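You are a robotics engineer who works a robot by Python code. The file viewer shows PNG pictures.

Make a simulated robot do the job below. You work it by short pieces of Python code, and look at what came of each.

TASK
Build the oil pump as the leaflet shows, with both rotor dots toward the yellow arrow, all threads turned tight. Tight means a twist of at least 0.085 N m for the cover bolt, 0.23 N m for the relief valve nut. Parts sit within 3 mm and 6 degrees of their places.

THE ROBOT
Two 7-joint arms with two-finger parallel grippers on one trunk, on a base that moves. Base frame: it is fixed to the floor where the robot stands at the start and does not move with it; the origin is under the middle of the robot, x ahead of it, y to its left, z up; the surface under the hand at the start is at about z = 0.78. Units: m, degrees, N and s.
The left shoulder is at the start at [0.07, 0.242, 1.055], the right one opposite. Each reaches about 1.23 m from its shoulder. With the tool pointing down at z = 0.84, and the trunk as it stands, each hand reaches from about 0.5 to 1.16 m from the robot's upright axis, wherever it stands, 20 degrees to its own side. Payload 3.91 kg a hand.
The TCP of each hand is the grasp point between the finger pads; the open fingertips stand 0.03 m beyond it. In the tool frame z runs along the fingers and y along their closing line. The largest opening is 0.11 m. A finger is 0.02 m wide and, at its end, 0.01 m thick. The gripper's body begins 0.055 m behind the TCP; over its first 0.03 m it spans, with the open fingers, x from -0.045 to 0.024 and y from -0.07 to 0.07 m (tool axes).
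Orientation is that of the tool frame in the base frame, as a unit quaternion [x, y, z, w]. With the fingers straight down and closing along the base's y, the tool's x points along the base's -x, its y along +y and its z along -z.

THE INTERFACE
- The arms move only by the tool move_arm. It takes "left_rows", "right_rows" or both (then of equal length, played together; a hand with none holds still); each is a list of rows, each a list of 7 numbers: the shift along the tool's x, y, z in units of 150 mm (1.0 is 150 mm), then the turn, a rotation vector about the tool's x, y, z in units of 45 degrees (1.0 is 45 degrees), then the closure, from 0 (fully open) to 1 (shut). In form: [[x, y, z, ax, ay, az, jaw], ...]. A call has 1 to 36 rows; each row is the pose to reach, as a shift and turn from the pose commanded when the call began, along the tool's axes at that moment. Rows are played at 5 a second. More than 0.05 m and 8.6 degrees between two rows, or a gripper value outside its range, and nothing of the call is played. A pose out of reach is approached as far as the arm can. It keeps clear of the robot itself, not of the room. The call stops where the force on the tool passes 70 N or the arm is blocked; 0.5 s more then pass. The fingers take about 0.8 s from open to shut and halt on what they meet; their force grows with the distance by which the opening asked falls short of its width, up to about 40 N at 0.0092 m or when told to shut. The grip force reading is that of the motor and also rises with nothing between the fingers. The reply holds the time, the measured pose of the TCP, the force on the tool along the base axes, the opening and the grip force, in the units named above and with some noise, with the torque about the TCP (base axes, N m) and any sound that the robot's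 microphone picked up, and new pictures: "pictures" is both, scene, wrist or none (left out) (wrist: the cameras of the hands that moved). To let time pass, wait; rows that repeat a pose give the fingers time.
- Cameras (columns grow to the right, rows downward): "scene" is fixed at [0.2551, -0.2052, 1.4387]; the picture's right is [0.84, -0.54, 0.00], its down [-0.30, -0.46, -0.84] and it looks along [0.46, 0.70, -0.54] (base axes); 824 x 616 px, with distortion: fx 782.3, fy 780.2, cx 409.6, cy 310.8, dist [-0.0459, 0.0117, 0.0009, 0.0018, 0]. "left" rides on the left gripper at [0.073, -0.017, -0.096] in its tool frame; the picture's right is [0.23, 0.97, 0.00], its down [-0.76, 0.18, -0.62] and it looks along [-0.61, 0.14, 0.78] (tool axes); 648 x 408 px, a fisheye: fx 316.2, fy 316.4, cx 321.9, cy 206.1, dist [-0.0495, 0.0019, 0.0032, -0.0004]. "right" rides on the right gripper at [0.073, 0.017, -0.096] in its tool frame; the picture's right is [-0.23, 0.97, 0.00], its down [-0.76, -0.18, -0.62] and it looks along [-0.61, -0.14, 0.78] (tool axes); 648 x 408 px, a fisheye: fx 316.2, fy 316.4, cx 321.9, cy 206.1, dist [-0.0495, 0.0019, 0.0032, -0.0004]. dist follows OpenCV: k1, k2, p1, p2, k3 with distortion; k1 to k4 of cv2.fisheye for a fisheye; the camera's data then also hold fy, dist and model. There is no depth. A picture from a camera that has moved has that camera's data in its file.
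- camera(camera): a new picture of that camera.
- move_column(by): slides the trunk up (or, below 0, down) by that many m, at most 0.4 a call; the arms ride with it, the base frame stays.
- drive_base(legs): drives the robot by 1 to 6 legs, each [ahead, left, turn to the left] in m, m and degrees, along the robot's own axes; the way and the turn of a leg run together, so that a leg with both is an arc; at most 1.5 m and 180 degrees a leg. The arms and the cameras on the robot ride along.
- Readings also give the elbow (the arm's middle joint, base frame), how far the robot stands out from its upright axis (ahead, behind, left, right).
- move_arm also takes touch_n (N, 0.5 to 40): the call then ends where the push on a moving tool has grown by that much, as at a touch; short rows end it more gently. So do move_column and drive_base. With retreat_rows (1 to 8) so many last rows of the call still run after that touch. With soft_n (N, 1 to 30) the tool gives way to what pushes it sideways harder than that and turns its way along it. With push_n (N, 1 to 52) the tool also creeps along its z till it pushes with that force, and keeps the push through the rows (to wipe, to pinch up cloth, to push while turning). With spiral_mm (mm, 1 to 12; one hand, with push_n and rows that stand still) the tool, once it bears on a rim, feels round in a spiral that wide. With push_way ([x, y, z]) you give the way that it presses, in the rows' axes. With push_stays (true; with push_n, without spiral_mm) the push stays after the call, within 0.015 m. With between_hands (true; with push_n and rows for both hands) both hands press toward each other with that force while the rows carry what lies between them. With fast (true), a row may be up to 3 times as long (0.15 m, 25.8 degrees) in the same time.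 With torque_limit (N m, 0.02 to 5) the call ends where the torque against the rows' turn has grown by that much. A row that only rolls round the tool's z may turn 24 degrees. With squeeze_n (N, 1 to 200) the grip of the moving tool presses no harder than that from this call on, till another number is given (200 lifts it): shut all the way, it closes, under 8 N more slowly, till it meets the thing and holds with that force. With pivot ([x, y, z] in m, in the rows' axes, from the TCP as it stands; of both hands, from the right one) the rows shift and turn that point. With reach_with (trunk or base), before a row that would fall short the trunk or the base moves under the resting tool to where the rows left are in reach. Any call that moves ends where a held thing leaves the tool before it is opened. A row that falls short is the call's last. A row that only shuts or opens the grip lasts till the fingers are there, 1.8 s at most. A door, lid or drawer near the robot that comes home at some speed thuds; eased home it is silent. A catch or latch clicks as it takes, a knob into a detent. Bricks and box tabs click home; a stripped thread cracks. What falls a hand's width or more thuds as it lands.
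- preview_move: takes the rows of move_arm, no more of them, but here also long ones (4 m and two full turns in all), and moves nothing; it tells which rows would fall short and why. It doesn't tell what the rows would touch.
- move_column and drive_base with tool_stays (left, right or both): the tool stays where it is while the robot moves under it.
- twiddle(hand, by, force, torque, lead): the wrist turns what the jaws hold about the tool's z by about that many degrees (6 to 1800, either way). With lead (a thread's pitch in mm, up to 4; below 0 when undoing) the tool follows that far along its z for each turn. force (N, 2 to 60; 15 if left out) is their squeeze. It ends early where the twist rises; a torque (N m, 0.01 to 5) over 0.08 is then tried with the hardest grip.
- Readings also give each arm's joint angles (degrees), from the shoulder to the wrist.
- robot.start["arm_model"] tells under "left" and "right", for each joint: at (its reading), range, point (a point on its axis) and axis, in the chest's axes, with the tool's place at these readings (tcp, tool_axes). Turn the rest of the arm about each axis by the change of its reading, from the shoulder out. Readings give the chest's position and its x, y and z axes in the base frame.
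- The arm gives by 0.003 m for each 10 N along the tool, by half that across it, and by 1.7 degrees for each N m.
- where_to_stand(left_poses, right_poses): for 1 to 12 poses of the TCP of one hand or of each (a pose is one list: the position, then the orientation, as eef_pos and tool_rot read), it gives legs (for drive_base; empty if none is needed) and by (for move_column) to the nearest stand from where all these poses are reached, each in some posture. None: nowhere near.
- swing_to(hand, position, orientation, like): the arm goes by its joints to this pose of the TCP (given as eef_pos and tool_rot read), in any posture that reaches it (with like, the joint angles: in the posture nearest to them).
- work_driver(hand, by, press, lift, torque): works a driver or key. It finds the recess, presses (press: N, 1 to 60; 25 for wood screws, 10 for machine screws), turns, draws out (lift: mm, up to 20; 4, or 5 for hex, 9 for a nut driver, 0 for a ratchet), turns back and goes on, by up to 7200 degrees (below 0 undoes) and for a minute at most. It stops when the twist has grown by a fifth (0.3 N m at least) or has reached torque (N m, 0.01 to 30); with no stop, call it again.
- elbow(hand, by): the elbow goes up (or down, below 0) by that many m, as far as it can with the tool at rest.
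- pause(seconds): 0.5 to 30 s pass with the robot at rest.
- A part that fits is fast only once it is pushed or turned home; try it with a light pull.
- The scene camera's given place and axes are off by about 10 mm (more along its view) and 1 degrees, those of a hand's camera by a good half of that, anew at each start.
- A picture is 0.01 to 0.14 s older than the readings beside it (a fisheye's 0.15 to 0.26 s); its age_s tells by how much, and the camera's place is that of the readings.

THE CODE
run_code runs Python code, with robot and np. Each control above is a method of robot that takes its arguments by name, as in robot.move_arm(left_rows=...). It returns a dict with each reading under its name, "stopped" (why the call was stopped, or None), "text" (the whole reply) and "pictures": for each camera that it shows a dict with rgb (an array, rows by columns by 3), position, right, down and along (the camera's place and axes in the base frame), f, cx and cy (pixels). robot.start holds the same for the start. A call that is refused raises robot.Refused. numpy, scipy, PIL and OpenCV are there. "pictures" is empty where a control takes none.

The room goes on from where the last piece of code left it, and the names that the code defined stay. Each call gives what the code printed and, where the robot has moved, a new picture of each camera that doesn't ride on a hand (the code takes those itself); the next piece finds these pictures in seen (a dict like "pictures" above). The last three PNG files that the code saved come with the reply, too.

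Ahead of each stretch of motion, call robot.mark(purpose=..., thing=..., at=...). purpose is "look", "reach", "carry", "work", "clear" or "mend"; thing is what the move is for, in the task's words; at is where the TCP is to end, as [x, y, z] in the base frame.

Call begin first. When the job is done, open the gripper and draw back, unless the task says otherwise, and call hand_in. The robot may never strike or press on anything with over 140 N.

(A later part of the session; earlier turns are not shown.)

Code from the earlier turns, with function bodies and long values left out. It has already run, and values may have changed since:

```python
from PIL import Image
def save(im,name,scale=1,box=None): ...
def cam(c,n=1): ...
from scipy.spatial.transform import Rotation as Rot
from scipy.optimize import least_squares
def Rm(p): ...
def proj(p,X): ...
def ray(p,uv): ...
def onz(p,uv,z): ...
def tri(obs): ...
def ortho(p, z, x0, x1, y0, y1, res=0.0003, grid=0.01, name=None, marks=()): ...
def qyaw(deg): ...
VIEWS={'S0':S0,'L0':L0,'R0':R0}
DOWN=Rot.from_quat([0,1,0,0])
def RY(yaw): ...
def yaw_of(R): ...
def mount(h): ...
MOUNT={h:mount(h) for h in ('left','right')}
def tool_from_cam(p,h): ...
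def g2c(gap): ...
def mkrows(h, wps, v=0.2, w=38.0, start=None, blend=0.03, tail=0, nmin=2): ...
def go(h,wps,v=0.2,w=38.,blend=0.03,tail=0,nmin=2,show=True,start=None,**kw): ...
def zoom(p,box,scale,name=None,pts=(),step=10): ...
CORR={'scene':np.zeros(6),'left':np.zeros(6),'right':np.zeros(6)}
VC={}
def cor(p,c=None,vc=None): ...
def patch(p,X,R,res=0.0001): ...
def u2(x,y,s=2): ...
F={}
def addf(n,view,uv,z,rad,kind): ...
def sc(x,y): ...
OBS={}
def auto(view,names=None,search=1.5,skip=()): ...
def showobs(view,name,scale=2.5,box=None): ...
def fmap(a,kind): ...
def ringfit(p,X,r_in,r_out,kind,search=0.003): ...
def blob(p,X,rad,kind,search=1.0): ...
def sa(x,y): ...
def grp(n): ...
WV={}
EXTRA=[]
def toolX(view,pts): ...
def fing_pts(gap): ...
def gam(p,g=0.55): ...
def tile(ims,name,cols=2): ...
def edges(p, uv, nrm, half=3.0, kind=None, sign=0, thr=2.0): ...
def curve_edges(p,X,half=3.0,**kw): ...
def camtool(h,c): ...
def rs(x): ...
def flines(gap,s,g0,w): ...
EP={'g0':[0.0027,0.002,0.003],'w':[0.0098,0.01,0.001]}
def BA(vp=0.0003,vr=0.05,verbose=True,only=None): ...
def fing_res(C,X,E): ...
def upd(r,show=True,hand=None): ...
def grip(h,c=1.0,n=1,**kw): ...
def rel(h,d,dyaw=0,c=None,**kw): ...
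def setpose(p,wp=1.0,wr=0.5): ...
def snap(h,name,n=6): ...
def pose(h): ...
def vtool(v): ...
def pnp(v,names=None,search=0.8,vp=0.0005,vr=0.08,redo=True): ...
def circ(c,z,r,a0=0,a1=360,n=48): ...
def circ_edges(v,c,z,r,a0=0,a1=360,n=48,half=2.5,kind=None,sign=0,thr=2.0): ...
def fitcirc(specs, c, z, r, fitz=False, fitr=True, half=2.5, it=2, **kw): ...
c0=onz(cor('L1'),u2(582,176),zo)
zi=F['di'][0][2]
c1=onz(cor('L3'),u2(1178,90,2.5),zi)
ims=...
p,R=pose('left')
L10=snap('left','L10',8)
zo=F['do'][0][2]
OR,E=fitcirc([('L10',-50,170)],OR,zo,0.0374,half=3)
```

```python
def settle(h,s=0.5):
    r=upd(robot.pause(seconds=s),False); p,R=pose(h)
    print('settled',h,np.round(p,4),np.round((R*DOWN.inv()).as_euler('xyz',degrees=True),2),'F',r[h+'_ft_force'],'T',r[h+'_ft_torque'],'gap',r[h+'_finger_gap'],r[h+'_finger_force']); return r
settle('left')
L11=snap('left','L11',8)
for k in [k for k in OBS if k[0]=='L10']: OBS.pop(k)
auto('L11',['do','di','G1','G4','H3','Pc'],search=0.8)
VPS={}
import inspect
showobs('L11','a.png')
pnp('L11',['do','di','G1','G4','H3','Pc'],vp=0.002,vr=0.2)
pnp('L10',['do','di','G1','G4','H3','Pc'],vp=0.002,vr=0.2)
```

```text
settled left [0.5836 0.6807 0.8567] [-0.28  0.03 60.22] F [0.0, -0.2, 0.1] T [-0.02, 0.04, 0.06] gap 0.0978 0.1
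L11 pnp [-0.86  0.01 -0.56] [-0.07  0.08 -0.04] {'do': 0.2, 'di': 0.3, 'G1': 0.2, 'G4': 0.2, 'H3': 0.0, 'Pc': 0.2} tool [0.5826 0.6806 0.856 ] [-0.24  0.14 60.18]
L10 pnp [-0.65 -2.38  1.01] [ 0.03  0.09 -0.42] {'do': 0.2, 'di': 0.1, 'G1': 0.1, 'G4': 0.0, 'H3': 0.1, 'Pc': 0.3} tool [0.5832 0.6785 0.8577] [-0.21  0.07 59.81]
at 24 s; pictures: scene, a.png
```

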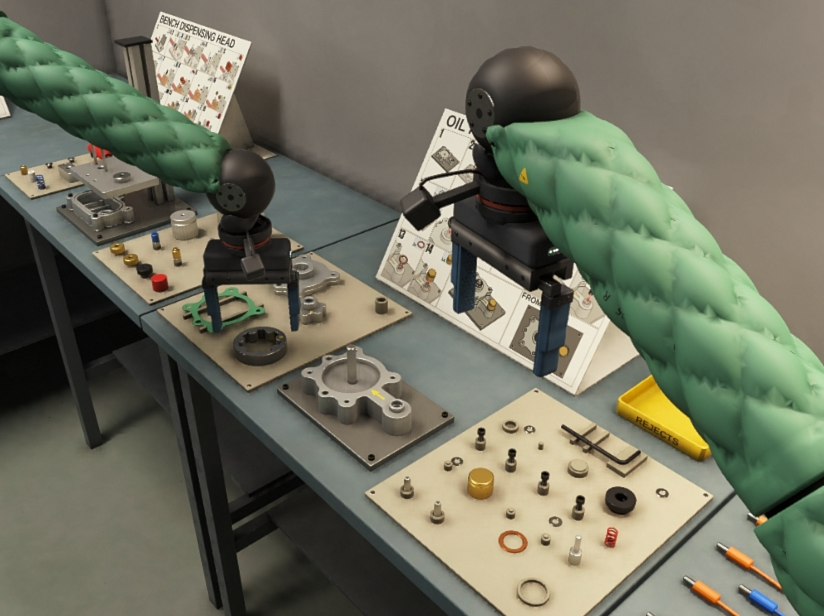

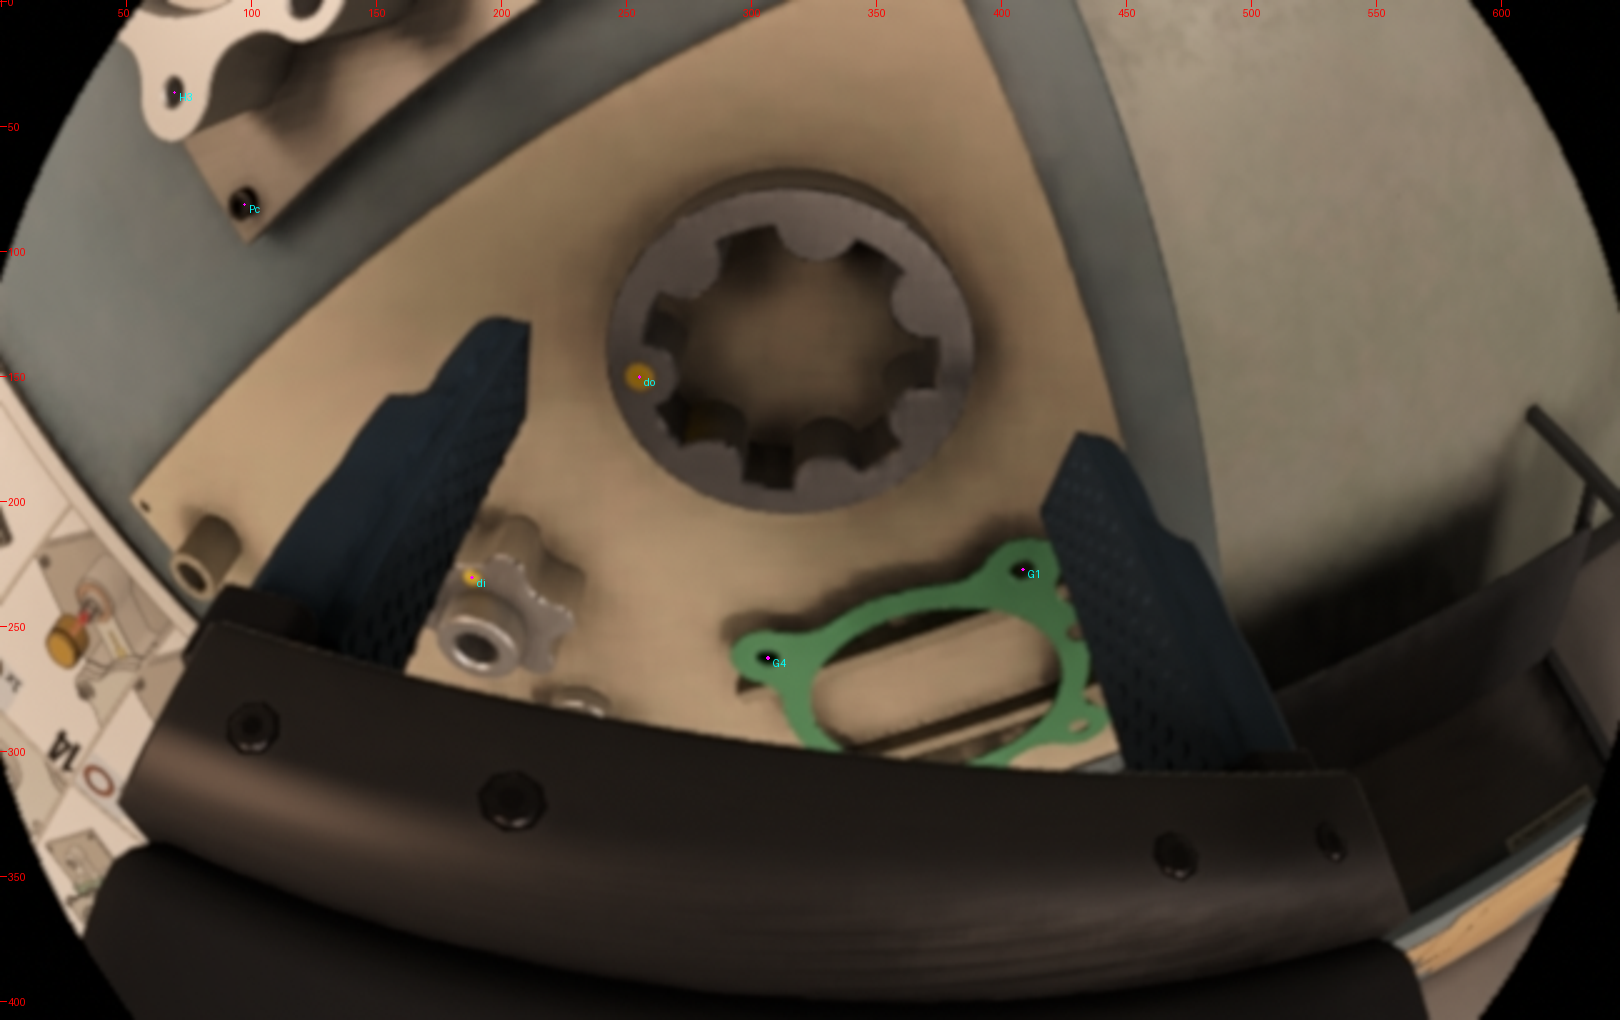

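```python
def BA(vp=0.0004,vr=0.06,verbose=True,only=None):
    views=sorted({v for v,n in OBS}); names=[n for n in F if any(k[1]==n for k in OBS)]; gs=sorted({grp(n) for n in names})
    hv=[v for v in views if 'hand' in VIEWS[v]]; cams=['scene','left','right']; ek=list(EP)
    x0=np.r_[np.concatenate([CORR[c] for c in cams]),np.concatenate([VC.get(v,np.zeros(6)) for v in hv]),np.concatenate([F[n][0][:2] for n in names]),[np.mean([F[n][0][2] for n in names if grp(n)==g]) for g in gs],[EP[k][0] for k in ek]]
    i1=18+6*len(hv); i2=i1+2*len(names); i3=i2+len(gs); gi=[gs.index(grp(n)) for n in names]; z0=x0[i2:i3].copy()
    byv={v:([names.index(n) for (w,n) in OBS if w==v],np.array([uv for (w,n),uv in OBS.items() if w==v])) for v in views}
    def un(x): return {c:x[6*i:6*i+6] for i,c in enumerate(cams)},{v:x[18+6*i:24+6*i] for i,v in enumerate(hv)},np.c_[x[i1:i2].reshape(-1,2),x[i2:i3][gi]],dict(zip(ek,x[i3:]))
    cache={}; c2={}
    def res(x,det=False):
        C,V,X,E=un(x); out=[]; D={}
        for v in views:
            c=C[VIEWS[v].get('hand','scene')]; key=(v,c.tobytes(),V[v].tobytes() if v in V else 0); Xv=X[byv[v][0]]; k2=key+(Xv.tobytes(),)
            if k2 not in c2:
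                if key not in cache: cache[key]=cor(VIEWS[v],c,V.get(v))
                c2[k2]=proj(cache[key],Xv)-byv[v][1]
            e=D[v]=c2[k2]
            e=e.ravel()/0.25; out.append(e/(1+(e/2)**2)**0.25*WV.get(v,1))
        if det: return D
        for c in cams: out.append(C[c]/(np.r_[[0.01]*3,[0.0175]*3] if c=='scene' else np.r_[[0.004]*3,[0.009]*3]))
        for v in hv: out.append(V[v]/np.r_[[vp]*3,[np.radians(vr)]*3]/VIEWS[v].get('loose',1))
        out.append((x[i2:i3]-z0)/0.05); out.append([(E[k]-EP[k][1])/EP[k][2] for k in ek])
        for f in EXTRA: out.append(np.atleast_1d(f(C,dict(zip(names,X)),E)))
        return np.concatenate(out)
    s=least_squares(res,x0,x_scale=0.001,max_nfev=10,ftol=1e-5); C,V,X,E=un(s.x)
    cov=np.linalg.inv(s.jac.T@s.jac); sd=np.sqrt(np.diag(cov))
    CORR.update({c:C[c].copy() for c in C}); VC.update({v:V[v].copy() for v in V})
    for n,q in zip(names,X): F[n][0]=q.copy()
    for k in ek: EP[k][0]=E[k]
    D=res(s.x,True)
    if verbose:
        print('cost',round(s.cost,1),'n',len(OBS),{k:round(E[k]*1e3,2) for k in ek})
        for i,c in enumerate(cams): print(c,np.round(C[c][:3]*1e3,2),np.round(np.degrees(C[c][3:]),2),'sd',np.round(sd[6*i:6*i+3]*1e3,2),np.round(np.degrees(sd[6*i+3:6*i+6]),2))
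        for v in views:
            if only and v not in only: continue
            e=np.linalg.norm(D[v],axis=1); print(v,len(e),'rms %.2f'%np.sqrt((e**2).mean()),[(names[j],round(q,1)) for j,q in zip(byv[v][0],e) if q>0.6],(np.round(V[v][:3]*1e3,2),np.round(np.degrees(V[v][3:]),2)) if v in V else '')
        print({g:round(z,4) for g,z in zip(gs,s.x[i2:i3])})
for v in('L2b','L3','L4','L6','L7','L10'): VIEWS[v]['loose']=4
VIEWS['L8']['loose']=2
BA()
zo=F['do'][0][2]
OR,E=fitcirc([('L11',-50,170)],OR,zo,0.0374,half=3)
ORc=np.array([0.5854,0.6795])+ (F['do'][0][:2]-[0.6154,0.6722])*0; 
print('dot',F['do'][0],vtool('L11')[0])
```

```text
cost 62.2 n 195 {'g0': 3.11, 'w': 9.83}
scene [ 8.17 -0.91  0.25] [ 0.66  0.13 -0.66] sd [1.42 1.45 1.1 ] [0.07 0.07 0.07]
left [-0.01 -1.77  5.42] [0.46 0.07 0.5 ] sd [0.19 0.25 0.66] [0.07 0.06 0.07]
right [ 0.95  0.74 -2.15] [-0.41  0.31  0.03] sd [0.35 0.41 0.71] [0.12 0.1  0.07]
L0 25 rms 0.22 [] (array([ 0.09,  0.11, -0.2 ]), array([-0.01,  0.05, -0.02]))
L1 26 rms 0.16 [] (array([-0.12,  0.32, -0.22]), array([-0.03,  0.02,  0.11]))
L10 6 rms 0.09 [] (array([-0.35, -2.54,  1.39]), array([ 0.06,  0.05, -0.48]))
L11 6 rms 0.12 [] (array([-0.46, -0.33, -0.24]), array([-0.01,  0.04, -0.04]))
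L2b 21 rms 0.15 [] (array([ 0.67,  0.07, -0.42]), array([-0.05, -0.01,  0.  ]))
L3 8 rms 0.09 [] (array([ 0.35, -0.3 ,  0.56]), array([-0.04, -0.  , -0.02]))
L4 6 rms 0.12 [] (array([0.48, 0.67, 1.25]), array([-0.11,  0.03, -0.05]))
L5 7 rms 0.27 [] (array([ 0.27, -0.19,  0.58]), array([ 0.07, -0.05, -0.  ]))
L6 15 rms 0.11 [] (array([1.16, 0.11, 0.6 ]), array([ 0.06, -0.14,  0.03]))
L7 14 rms 0.12 [] (array([-0.4 ,  1.83,  0.21]), array([-0.06, -0.06,  0.05]))
L8 9 rms 0.16 [] (array([ 0.33,  0.15, -0.96]), array([-0.01,  0.  ,  0.  ]))
R0 10 rms 0.22 [] (array([ 0.01, -0.08,  0.16]), array([-0.02, -0.  , -0.  ]))
R1 11 rms 0.26 [] (array([-0.01,  0.15, -0.07]), array([ 0.03, -0.01, -0.  ]))
S1 31 rms 0.18 [] 
{'C': 0.8019, 'G': 0.7959, 'H': 0.8201, 'P': 0.7924, 'SH': 0.8111, 'T': 0.7872, 'W': 0.7879, 'cu': 0.7869, 'di': 0.805, 'do': 0.8051}
circle [0.58587 0.67972 0.80509 0.03762] n 36 mad mm 0.163
dot [0.61595658 0.67237695 0.80509293] [0.58309733 0.68037256 0.85644532]
at 24 s; pictures: none, as the robot has not moved
```

```python
def goto_v(h,view,wps,**kw):
    # targets in the map frame; start pose taken from the picture
    return go(h,wps,start=vtool(view),**kw)
goto_v('left','L11',[([0.5859,0.6797,0.8276],60,g2c(0.086))],v=0.06,tail=1)
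p,R=pose('left')
if np.linalg.norm(p-[0.5859,0.6797,0.8276])<0.0016:
    grip('left',1.0,squeeze_n=20)
    L12=snap('left','L12',8); save(L12,'l.png',2.5)
```

```text
left t=25.8 [0.5868, 0.6803, 0.8282] rpy [ 0.51 -0.03 60.  ] F [0.0, -0.1, 0.3] T [-0.01, 0.01, 0.01] gap 0.0864 gf 0.0 J [-21.7, 117.8, 3.1, 125.7, 100.3, -59.1, 99.5] stop: None
    ["left joints allow a turn about the tool's z of: [270.0, -90.0]"]
   true [0.5869 0.6804 0.8281] [ 0.5  -0.05 60.07] rows 6
left t=27.1 [0.5865, 0.6806, 0.8284] rpy [ 0.1  -0.06 60.16] F [0.2, -0.5, 0.5] T [0.04, 0.03, 0.02] gap 0.0755 gf 20.0 J [-21.4, 117.5, 2.9, 125.8, 100.1, -58.9, 99.5] stop: None
    ["left joints allow a turn about the tool's z of: [270.0, -90.0]"]
at 27 s; pictures: scene, l.png
```

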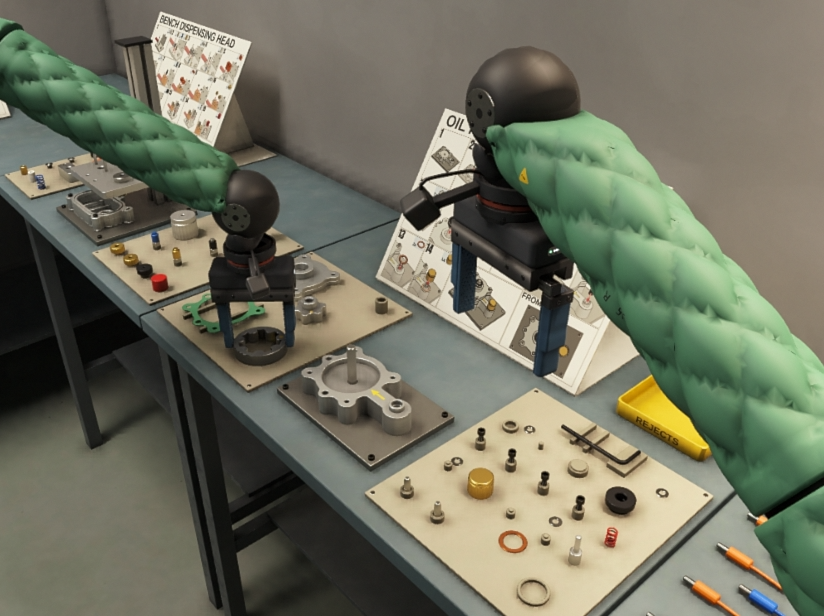

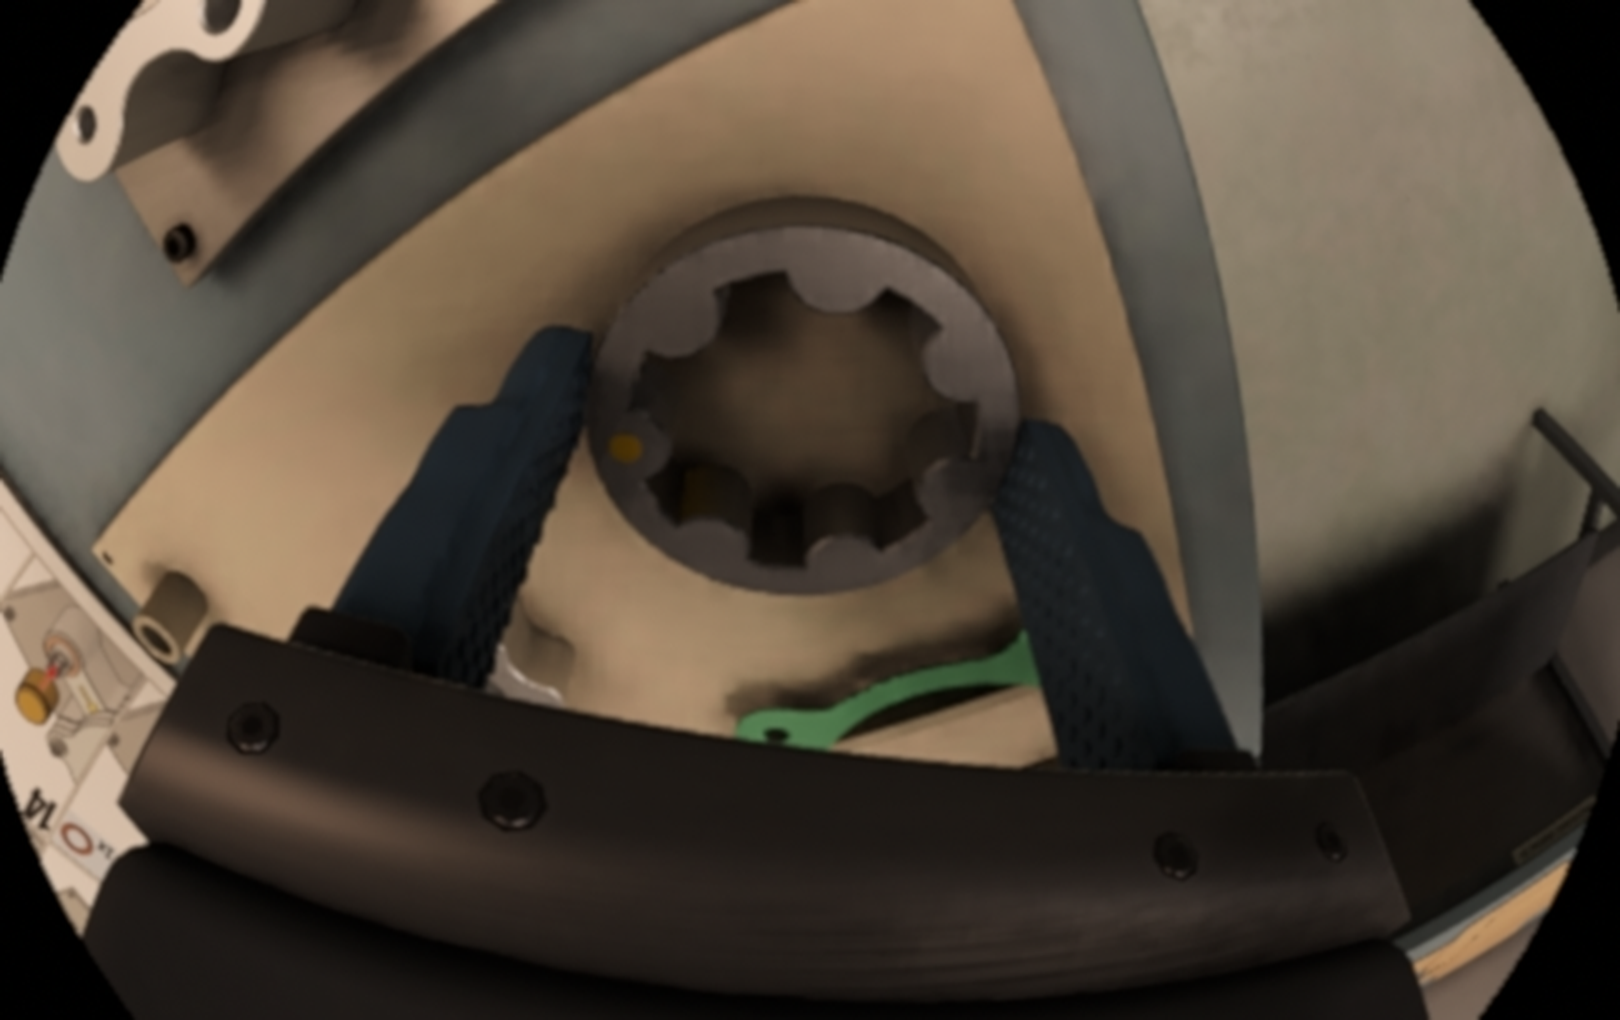

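```python
def tview(v):
    # the picture as seen with the TCP at the origin, fingers down, yaw 0
    p=dict(VIEWS[v]); h=p['hand']; m,M=MOUNT[h]; p['position']=DOWN.apply(m); p['right'],p['down'],p['along']=(DOWN.as_matrix()@M).T
    return cor(p)
def pump():
    Hs=np.array([F[n][0] for n in('H1','H2','H3','H4')]); c=Hs.mean(0)
    d1=Hs[2]-Hs[0]; d2=Hs[3]-Hs[1]
    return c,(np.degrees(np.arctan2(d1[1],d1[0]))+np.degrees(np.arctan2(d2[1],d2[0])))/2
def lobes(p,c,z,a0,rp=0.0315,rl=0.0085,it=2,skip=()):
    # fit the 7 lobes of the outer rotor: centre, angle, radii
    x=np.r_[c[:2],np.radians(a0),rp,rl]
    for k in range(it):
        E=[]
        for i in range(7):
            if i in skip: continue
            a=x[2]+i*2*np.pi/7; cc=x[:2]+x[3]*np.array([np.cos(a),np.sin(a)]); ad=np.degrees(a)+180
            e=circ_edges(p,cc,z,x[4],ad-65,ad+65,14,2.5 if k==0 else 1.5,kind='dark',sign=1,thr=1.5)
            if len(e): E.append((i,np.atleast_2d(onz(p,e,z))[:,:2]))
        def res(y): return np.concatenate([(np.linalg.norm(e-y[:2]-y[3]*np.array([np.cos(y[2]+i*2*np.pi/7),np.sin(y[2]+i*2*np.pi/7)]),axis=1)-y[4])/0.00015 for i,e in E])
        s=least_squares(res,x,loss='soft_l1',x_scale=0.001); x=s.x
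    print('lobes c',np.round(x[:2],5),'ang %.2f'%np.degrees(x[2]),np.round(x[3:],5),'n',len(s.fun),'mad %.3f'%(np.median(np.abs(s.fun))*0.15))
    return x
lobes(cor('L11'),OR,zo,-13.7)
tv=tview('L12'); zt=zo-0.8284
xo=lobes(tv,[0,0],zt,-73.7); fitcirc([(tv,-70,70)],xo,zt,0.0378,fitr=False)
dd=onz(tv,blob(tv,np.r_[xo[:2]+0.031*np.array([np.cos(xo[2]),np.sin(xo[2])]),zt],0.003,'yellow'),zt); print('dot',dd,np.degrees(np.arctan2(dd[1]-xo[1],dd[0]-xo[0])))
PC,PY=pump(); print(PC,PY)
yw=PY-90-np.degrees(xo[2]); print('yaw',yw)
tgt=PC[:2]-Rot.from_euler('z',yw,degrees=True).apply(np.r_[xo[:2],0])[:2]
robot.mark(purpose='carry',thing='outer rotor',at=[tgt[0],tgt[1],0.8525])
p,R=pose('left')
go('left',[(p+[0,0,0.05],R),([0.605,0.635,0.925],40),(np.r_[tgt,0.925],yw),(np.r_[tgt,0.869],yw)],v=0.14,blend=0.015)
settle('left')
L13=snap('left','L13',8); save(L13,'l.png',2.5)
```

```text
lobes c [0.58582 0.67977] ang -14.33 [0.03089 0.00752] n 98 mad 0.166
lobes c [-0.00056 -0.00017] ang -74.23 [0.03114 0.00762] n 86 mad 0.153
circle [-0.00103 -0.00037 -0.02331  0.0378 ] n 23 mad mm 0.057
dot [ 0.0080994  -0.03000418 -0.02330707] -73.82053758694798
[0.64768334 0.52165489 0.8201358 ] 8.911774536659888
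yaw -6.853986720237643
left t=30.6 [0.6484, 0.5197, 0.8701] rpy [ 0.34  0.02 -7.11] F [-0.3, 0.6, -2.9] T [0.02, 0.04, 0.01] gap 0.0755 gf 19.7 J [-39.1, 130.9, 27.6, 124.3, 106.9, -58.5, 45.9] stop: None
    ["left joints allow a turn about the tool's z of: [220.0, -130.0]"]
   true [0.6485 0.5197 0.8699] [ 0.31  0.08 -7.13] rows 15
settled left [0.6485 0.5198 0.87  ] [ 0.31  0.09 -7.07] F [-0.2, 0.2, -3.1] T [0.0, -0.01, 0.01] gap 0.0755 19.9
at 31 s; pictures: scene, l.png
```

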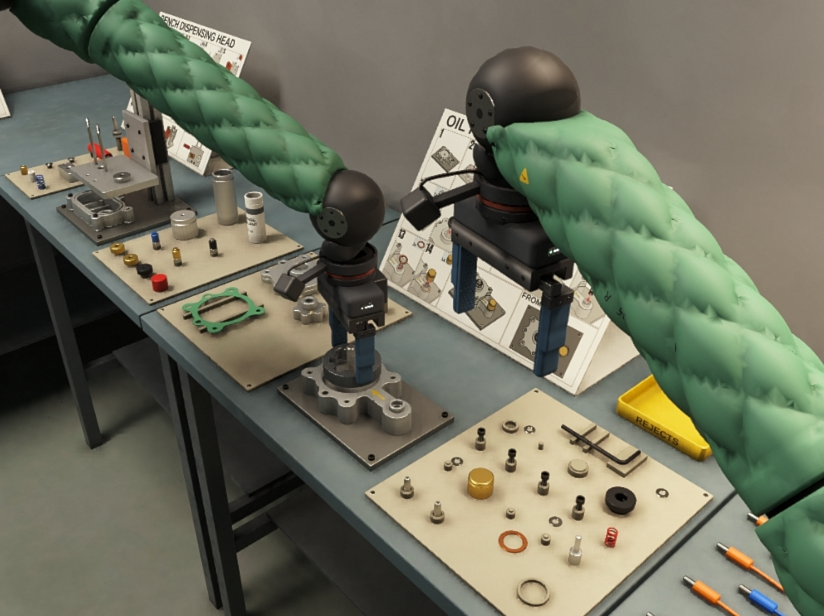

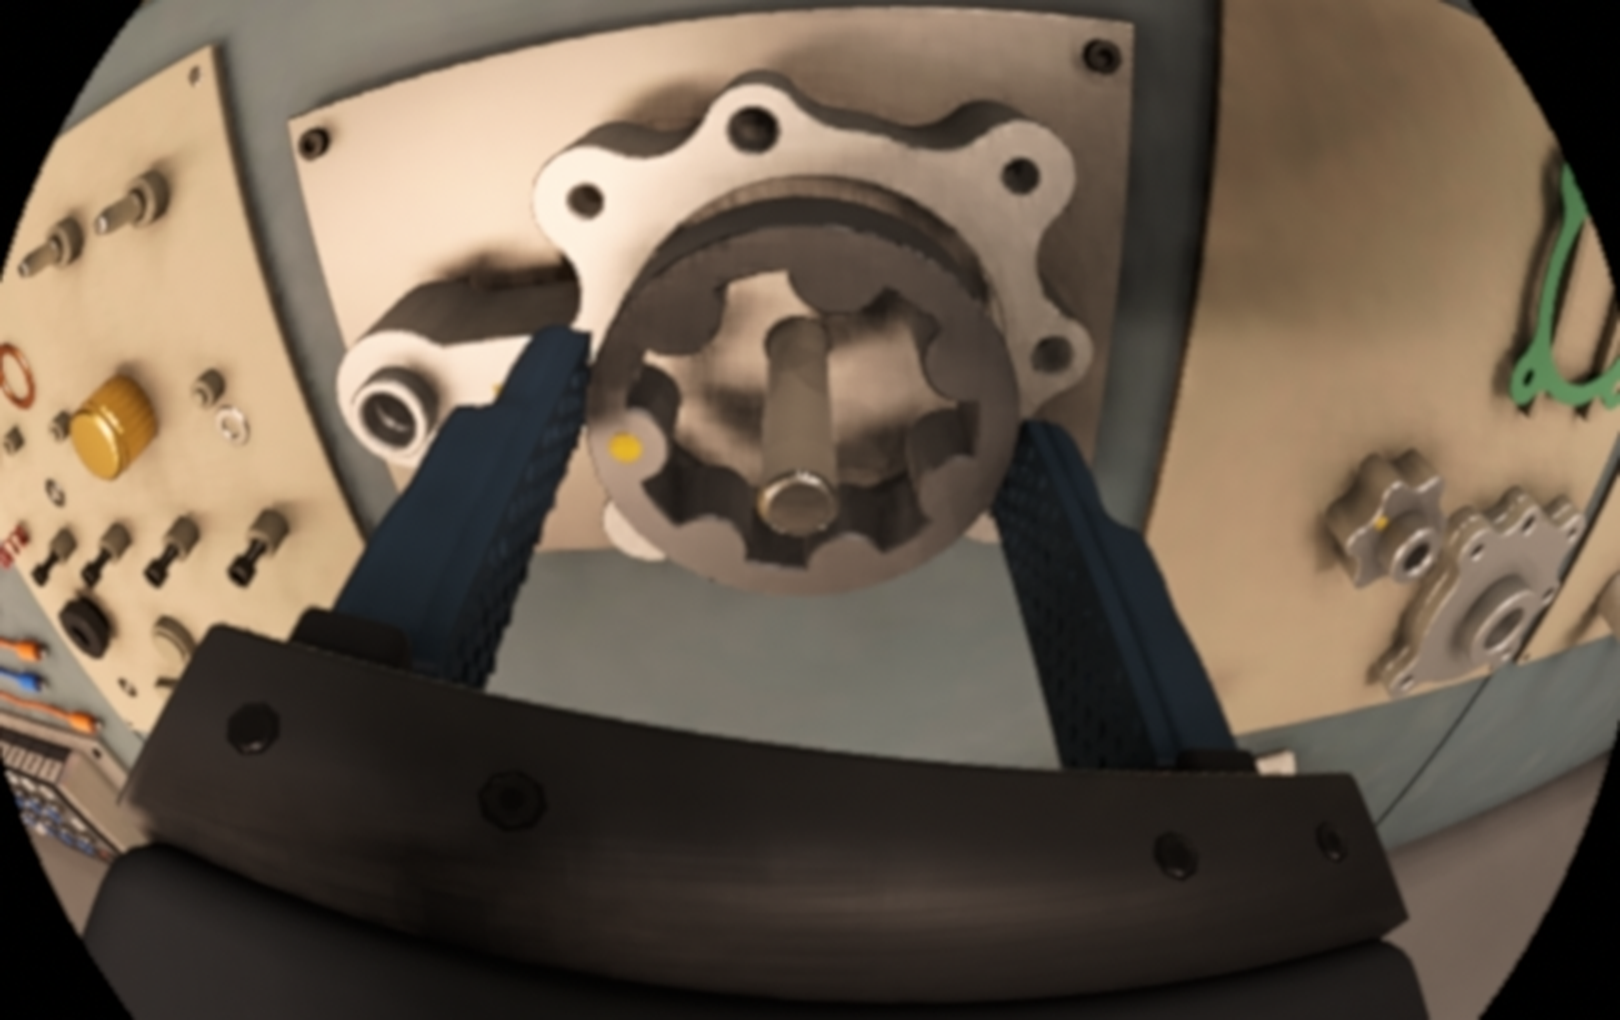

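```python
auto('L13',['H1','D1','H2','D2','Pa','Pb','di','G4','W1'],search=0.8)
BA(only=['L13'])
PC,PY=pump(); tv=tview('L13'); xo=lobes(tv,xo,zt,np.degrees(xo[2])); xc,_=fitcirc([(tv,-70,70)],xo,zt,0.0378,fitr=False)
t,R=vtool('L13'); print('tool',t,'PC',PC,PY)
oc=np.array([-0.0007,-0.0002,0]); yw=PY-90+74.1
tgt=PC[:2]-Rot.from_euler('z',yw,degrees=True).apply(oc)[:2]; print(tgt,yw)
goto_v('left','L13',[(np.r_[tgt,0.8640],yw)],v=0.03,tail=1)
```

```text
cost 66.4 n 202 {'g0': 2.97, 'w': 9.81}
scene [ 7.7  -0.91  0.45] [ 0.65  0.15 -0.64] sd [1.38 1.42 1.09] [0.07 0.07 0.07]
left [ 0.09 -1.79  5.68] [0.46 0.03 0.52] sd [0.18 0.25 0.64] [0.07 0.06 0.06]
right [ 0.95  0.84 -2.  ] [-0.35  0.31  0.04] sd [0.34 0.4  0.69] [0.12 0.09 0.07]
L13 7 rms 0.15 [] (array([ 0.48, -0.19, -0.25]), array([-0.06, -0.02, -0.03]))
{'C': 0.8018, 'G': 0.7959, 'H': 0.82, 'P': 0.7923, 'SH': 0.8109, 'T': 0.7871, 'W': 0.7878, 'cu': 0.7868, 'di': 0.805, 'do': 0.805}
lobes c [-0.00079 -0.00019] ang -74.80 [0.03125 0.00763] n 79 mad 0.212
circle [-0.001   -0.00052 -0.02331  0.0378 ] n 22 mad mm 0.069
tool [0.6490559  0.51943088 0.86975716] PC [0.64758539 0.52177097 0.82002896] 8.894047804320213
[0.64830455 0.5218841 ] -7.0059521956797965
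left t=31.9 [0.6471, 0.5224, 0.863] rpy [ 0.33  0.25 -7.22] F [0.0, -0.8, -2.3] T [0.0, -0.02, -0.02] gap 0.0755 gf 19.2 J [-39.5, 130.7, 27.1, 124.4, 106.1, -58.0, 46.1] stop: None
    ["left joints allow a turn about the tool's z of: [220.0, -130.0]"]
   true [0.6471 0.5225 0.8629] [ 0.31  0.24 -7.22] rows 4
at 32 s; pictures: scene
```

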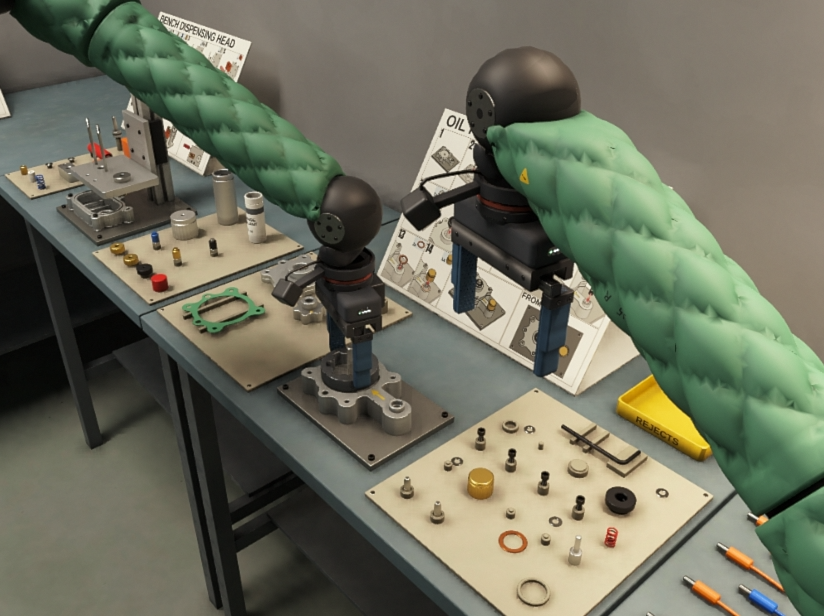

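```python
robot.mark(purpose='work',thing='outer rotor',at=[0.6478,0.5221,0.8525])
p,R=pose('left'); d=np.array([0.0006,-0.0003,0])
go('left',[(p+d+[0,0,-0.002],yw),(p+d+[0,0,-0.016],yw)],v=0.02,touch_n=8,blend=0.001)
print('rotor bottom z',pose('left')[0][2]-0.0413)
```

```text
left t=33.5 [0.6476, 0.5214, 0.8523] rpy [-0.46  0.09 -6.77] F [0.8, -0.1, -1.0] T [0.08, 0.03, -0.01] gap 0.0755 gf 20.6 J [-40.5, 130.6, 27.0, 124.3, 105.7, -56.8, 46.6] stop: stopped in row 6 (left hand): the force on the tool changed by as much as was asked; the commanded pose now lies on the row's line, as far along as the tool got
    ["left joints allow a turn about the tool's z of: [220.0, -130.0]", "stopped in row 6 (left hand): the force on the tool changed by as much as was asked; the commanded pose now lies on the row's line, as far along as the tool got"]
   true [0.6479 0.5215 0.8523] [-0.44  0.09 -6.75] rows 6
rotor bottom z 0.8109790401573457
at 34 s; pictures: scene
```

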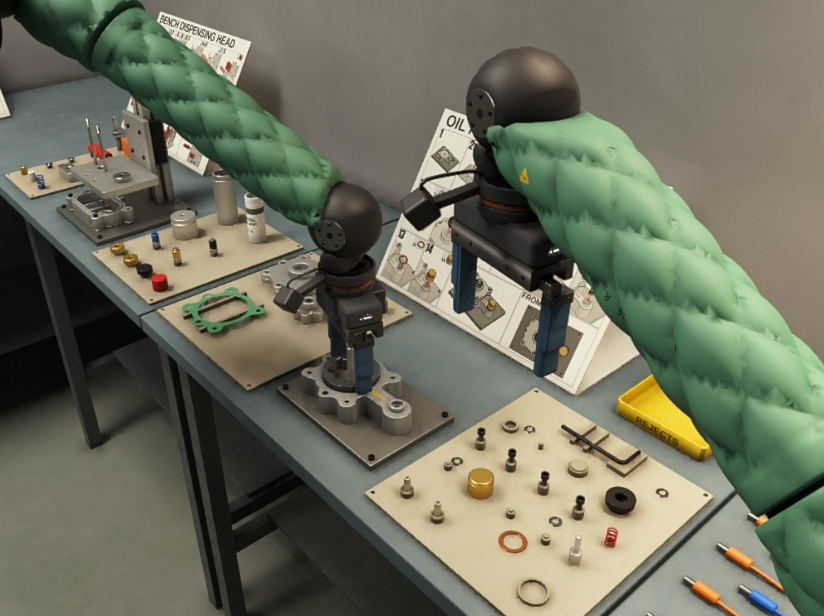

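```python
zi=F['di'][0][2]
hub,_=fitcirc([('L3',0,360),('L2b',0,360),('L11',0,360),('L6',0,360)],[0.688,0.7255],0.815,0.0066,fitz=True,half=3,kind='bright',sign=1)
robot.mark(purpose='clear',thing='outer rotor',at=[0.648,0.5215,0.905])
grip('left',g2c(0.088))
L14=snap('left','L14',6)
robot.mark(purpose='reach',thing='inner rotor',at=[hub[0],hub[1],0.8365])
p,R=pose('left')
go('left',[(p+[0,0,0.06],R,g2c(0.088)),([0.68,0.69,0.905],-8,g2c(0.05)),([hub[0],hub[1],0.862],-8,g2c(0.042))],v=0.16,blend=0.02)
settle('left')
L15=snap('left','L15',8); save(L15,'l.png',2.5); save(L14,'a.png',2)
```

```text
circle [0.68802 0.72596 0.81599 0.00641] n 240 mad mm 0.358
left t=34.3 [0.648, 0.5214, 0.8526] rpy [-0.46  0.09 -6.77] F [-0.3, -0.4, 0.1] T [0.02, -0.01, 0.0] gap 0.0878 gf 0.1 J [-40.5, 130.6, 27.0, 124.2, 105.9, -56.8, 46.4] stop: None
    ["left joints allow a turn about the tool's z of: [220.0, -130.0]"]
left t=36.9 [0.6876, 0.7269, 0.8633] rpy [ 0.02 -0.34 -8.26] F [0.0, 0.1, 0.6] T [0.02, -0.01, -0.01] gap 0.0426 gf 0.0 J [-32.4, 115.8, 18.5, 111.3, 104.8, -66.8, 21.7] stop: None
    ["left joints allow a turn about the tool's z of: [190.0, -170.0]"]
   true [0.6874 0.7269 0.8634] [-0.04 -0.33 -8.29] rows 11
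settled left [0.6876 0.7269 0.8635] [-0.03 -0.35 -8.21] F [-0.1, -0.4, -0.7] T [-0.03, -0.01, -0.03] gap 0.0426 0.0
at 37 s; pictures: scene, l.png, a.png
```

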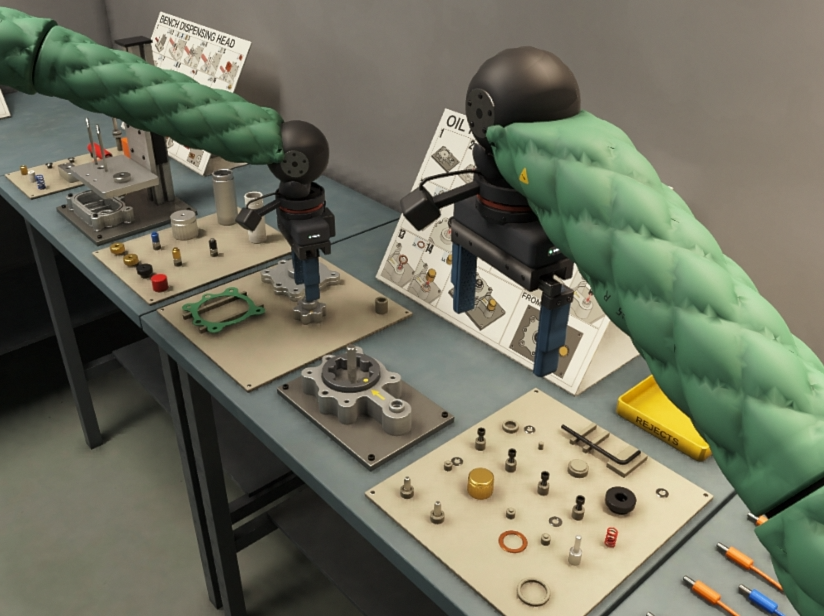

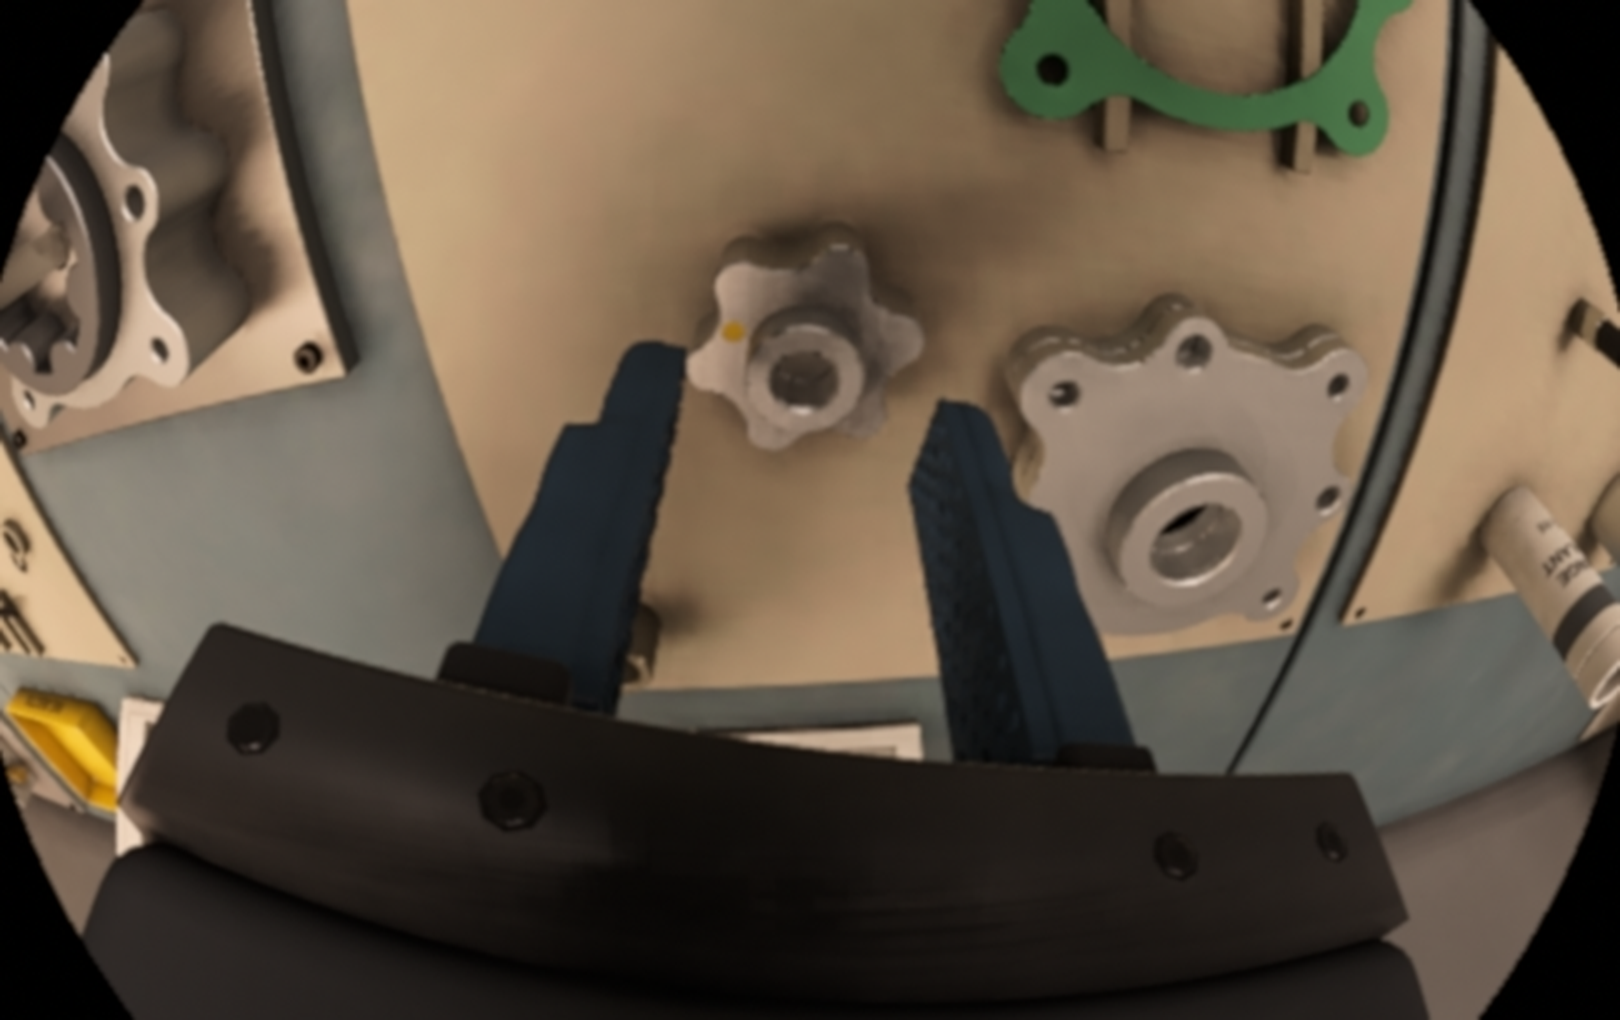

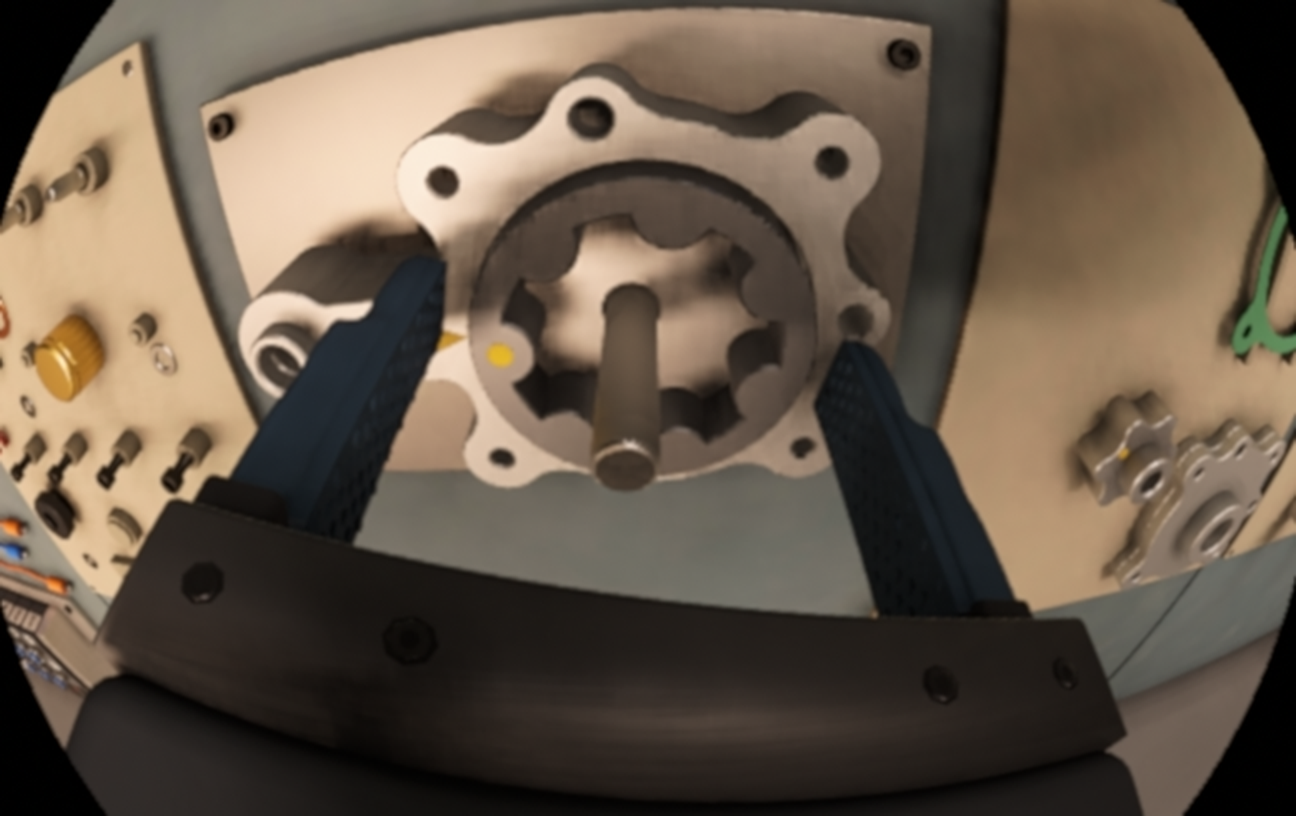

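```python
auto('L14',['H1','D1','H2','H3','H4','Pa','Pb','di','G4','W1'],search=0.8)
auto('L15',['di','G4','G3','C1','Cd1','C2','Cd2','C3','Pc','H3','D2'],search=0.8)
BA(only=['L14','L15'])
PC,PY=pump(); zi=F['di'][0][2]; zR=F['SH'][0][2]+0.018
xo2=lobes(cor('L14'),PC,zR,PY-90); print(PC,PY)
dd=onz(cor('L14'),blob(cor('L14'),np.r_[xo2[:2]+0.031*np.array([np.cos(xo2[2]),np.sin(xo2[2])]),zR],0.003,'yellow'),zR); print('dot',dd,np.degrees(np.arctan2(dd[1]-xo2[1],dd[0]-xo2[0])))
print('shaft top',tri([(cor('L14'),u2(625,466)),(cor('L13'),u2(798,504,2.5)),(cor('S2'),(351.3,348.6))]),F['SH'][0])
hub,_=fitcirc([('L15',0,360),('L3',0,360),('L2b',0,360),('L11',0,360)],hub,0.815,0.0066,fitz=True,half=2,kind='bright',sign=1)
def inner_pts(c,z,a0,rp=0.0205,rl=0.0048):
    return np.concatenate([circ(c[:2]+rp*np.array([np.cos(np.radians(a)),np.sin(np.radians(a))]),z,rl,a-70,a+70,9) for a in a0+30+60*np.arange(6)])
def ilobes(views,c,z,a0,rp=0.0205,rl=0.0048,skip=()):
    x=np.r_[c[:2],np.radians(a0),rp,rl]
    for k in range(2):
        E=[]
        for p in views:
          for i in range(6):
            if i in skip: continue
            a=x[2]+(i+.5)*np.pi/3; cc=x[:2]+x[3]*np.array([np.cos(a),np.sin(a)]); ad=np.degrees(a)
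            e=circ_edges(p,cc,z,x[4],ad-70,ad+70,12,2 if k==0 else 1.3,thr=2)
            if len(e): E.append((i,np.atleast_2d(onz(p,e,z))[:,:2]))
        def res(y): return np.concatenate([(np.linalg.norm(e-y[:2]-y[3]*np.array([np.cos(y[2]+(i+.5)*np.pi/3),np.sin(y[2]+(i+.5)*np.pi/3)]),axis=1)-y[4])/0.00015 for i,e in E])
        s=least_squares(res,x,loss='soft_l1',x_scale=0.001); x=s.x
    print('ilobes c',np.round(x[:2],5),'ang %.2f'%np.degrees(x[2]),np.round(x[3:],5),'n',len(s.fun),'mad %.3f'%(np.median(np.abs(s.fun))*0.15))
    return x
print('dot ang',np.degrees(np.arctan2(*(F['di'][0]-hub[:3])[1::-1])))
for v in('L3','L15','L2b'): xi=ilobes([cor(v)],hub,zi,-107.5)
xi=ilobes([cor('L3'),cor('L15')],hub,zi,-107.5)
ims=[Image.fromarray(ortho(gam(cor(v),0.8),zi,xi[0]-0.035,xi[0]+0.035,xi[1]-0.035,xi[1]+0.035,0.0001,0.02,None,[(q[0],q[1],0.0001) for q in inner_pts(xi,zi,np.degrees(xi[2]),xi[3],xi[4])])) for v in('L15','L3')]
tile(ims,'a.png')
```

```text
cost 89.8 n 222 {'g0': 2.85, 'w': 9.79}
scene [ 7.41 -0.89  0.14] [ 0.65  0.17 -0.6 ] sd [1.33 1.34 1.06] [0.07 0.07 0.06]
left [ 0.13 -1.82  5.89] [0.45 0.   0.54] sd [0.17 0.23 0.6 ] [0.06 0.05 0.06]
right [ 0.99  0.92 -1.85] [-0.32  0.29  0.06] sd [0.34 0.4  0.66] [0.11 0.09 0.06]
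L14 9 rms 0.50 [('W1', 1.4)] (array([ 0.39,  0.23, -0.1 ]), array([-0.05, -0.03,  0.04]))
L15 11 rms 0.22 [] (array([-0.61, -0.89, -0.45]), array([-0.04,  0.05,  0.02]))
{'C': 0.8016, 'G': 0.7957, 'H': 0.8198, 'P': 0.792, 'SH': 0.8107, 'T': 0.7867, 'W': 0.7873, 'cu': 0.7864, 'di': 0.8049, 'do': 0.8048}
lobes c [0.64775 0.52153] ang -81.68 [0.03209 0.00822] n 72 mad 0.214
[0.64775076 0.52190177 0.81980897] 8.831902979645456
dot [0.65293725 0.49058852 0.82870116] -80.48488106224228
shaft top (array([0.64925209, 0.51882231, 0.86387492]), [array([-0.1, -1.6]), array([-0. , -0.9]), array([ 0.4, -0.6])]) [0.64817939 0.5186806  0.81070116]
circle [0.68845 0.72627 0.81594 0.00662] n 240 mad mm 0.231
dot ang -106.88697009259675
ilobes c [0.68867 0.72592] ang -106.40 [0.01974 0.00555] n 65 mad 0.087
ilobes c [0.68818 0.72628] ang -106.33 [0.01974 0.00549] n 61 mad 0.163
ilobes c [0.68835 0.72591] ang -106.65 [0.01952 0.00563] n 72 mad 0.246
ilobes c [0.68851 0.72607] ang -106.59 [0.01971 0.00547] n 126 mad 0.144
at 37 s; pictures: a.png
```

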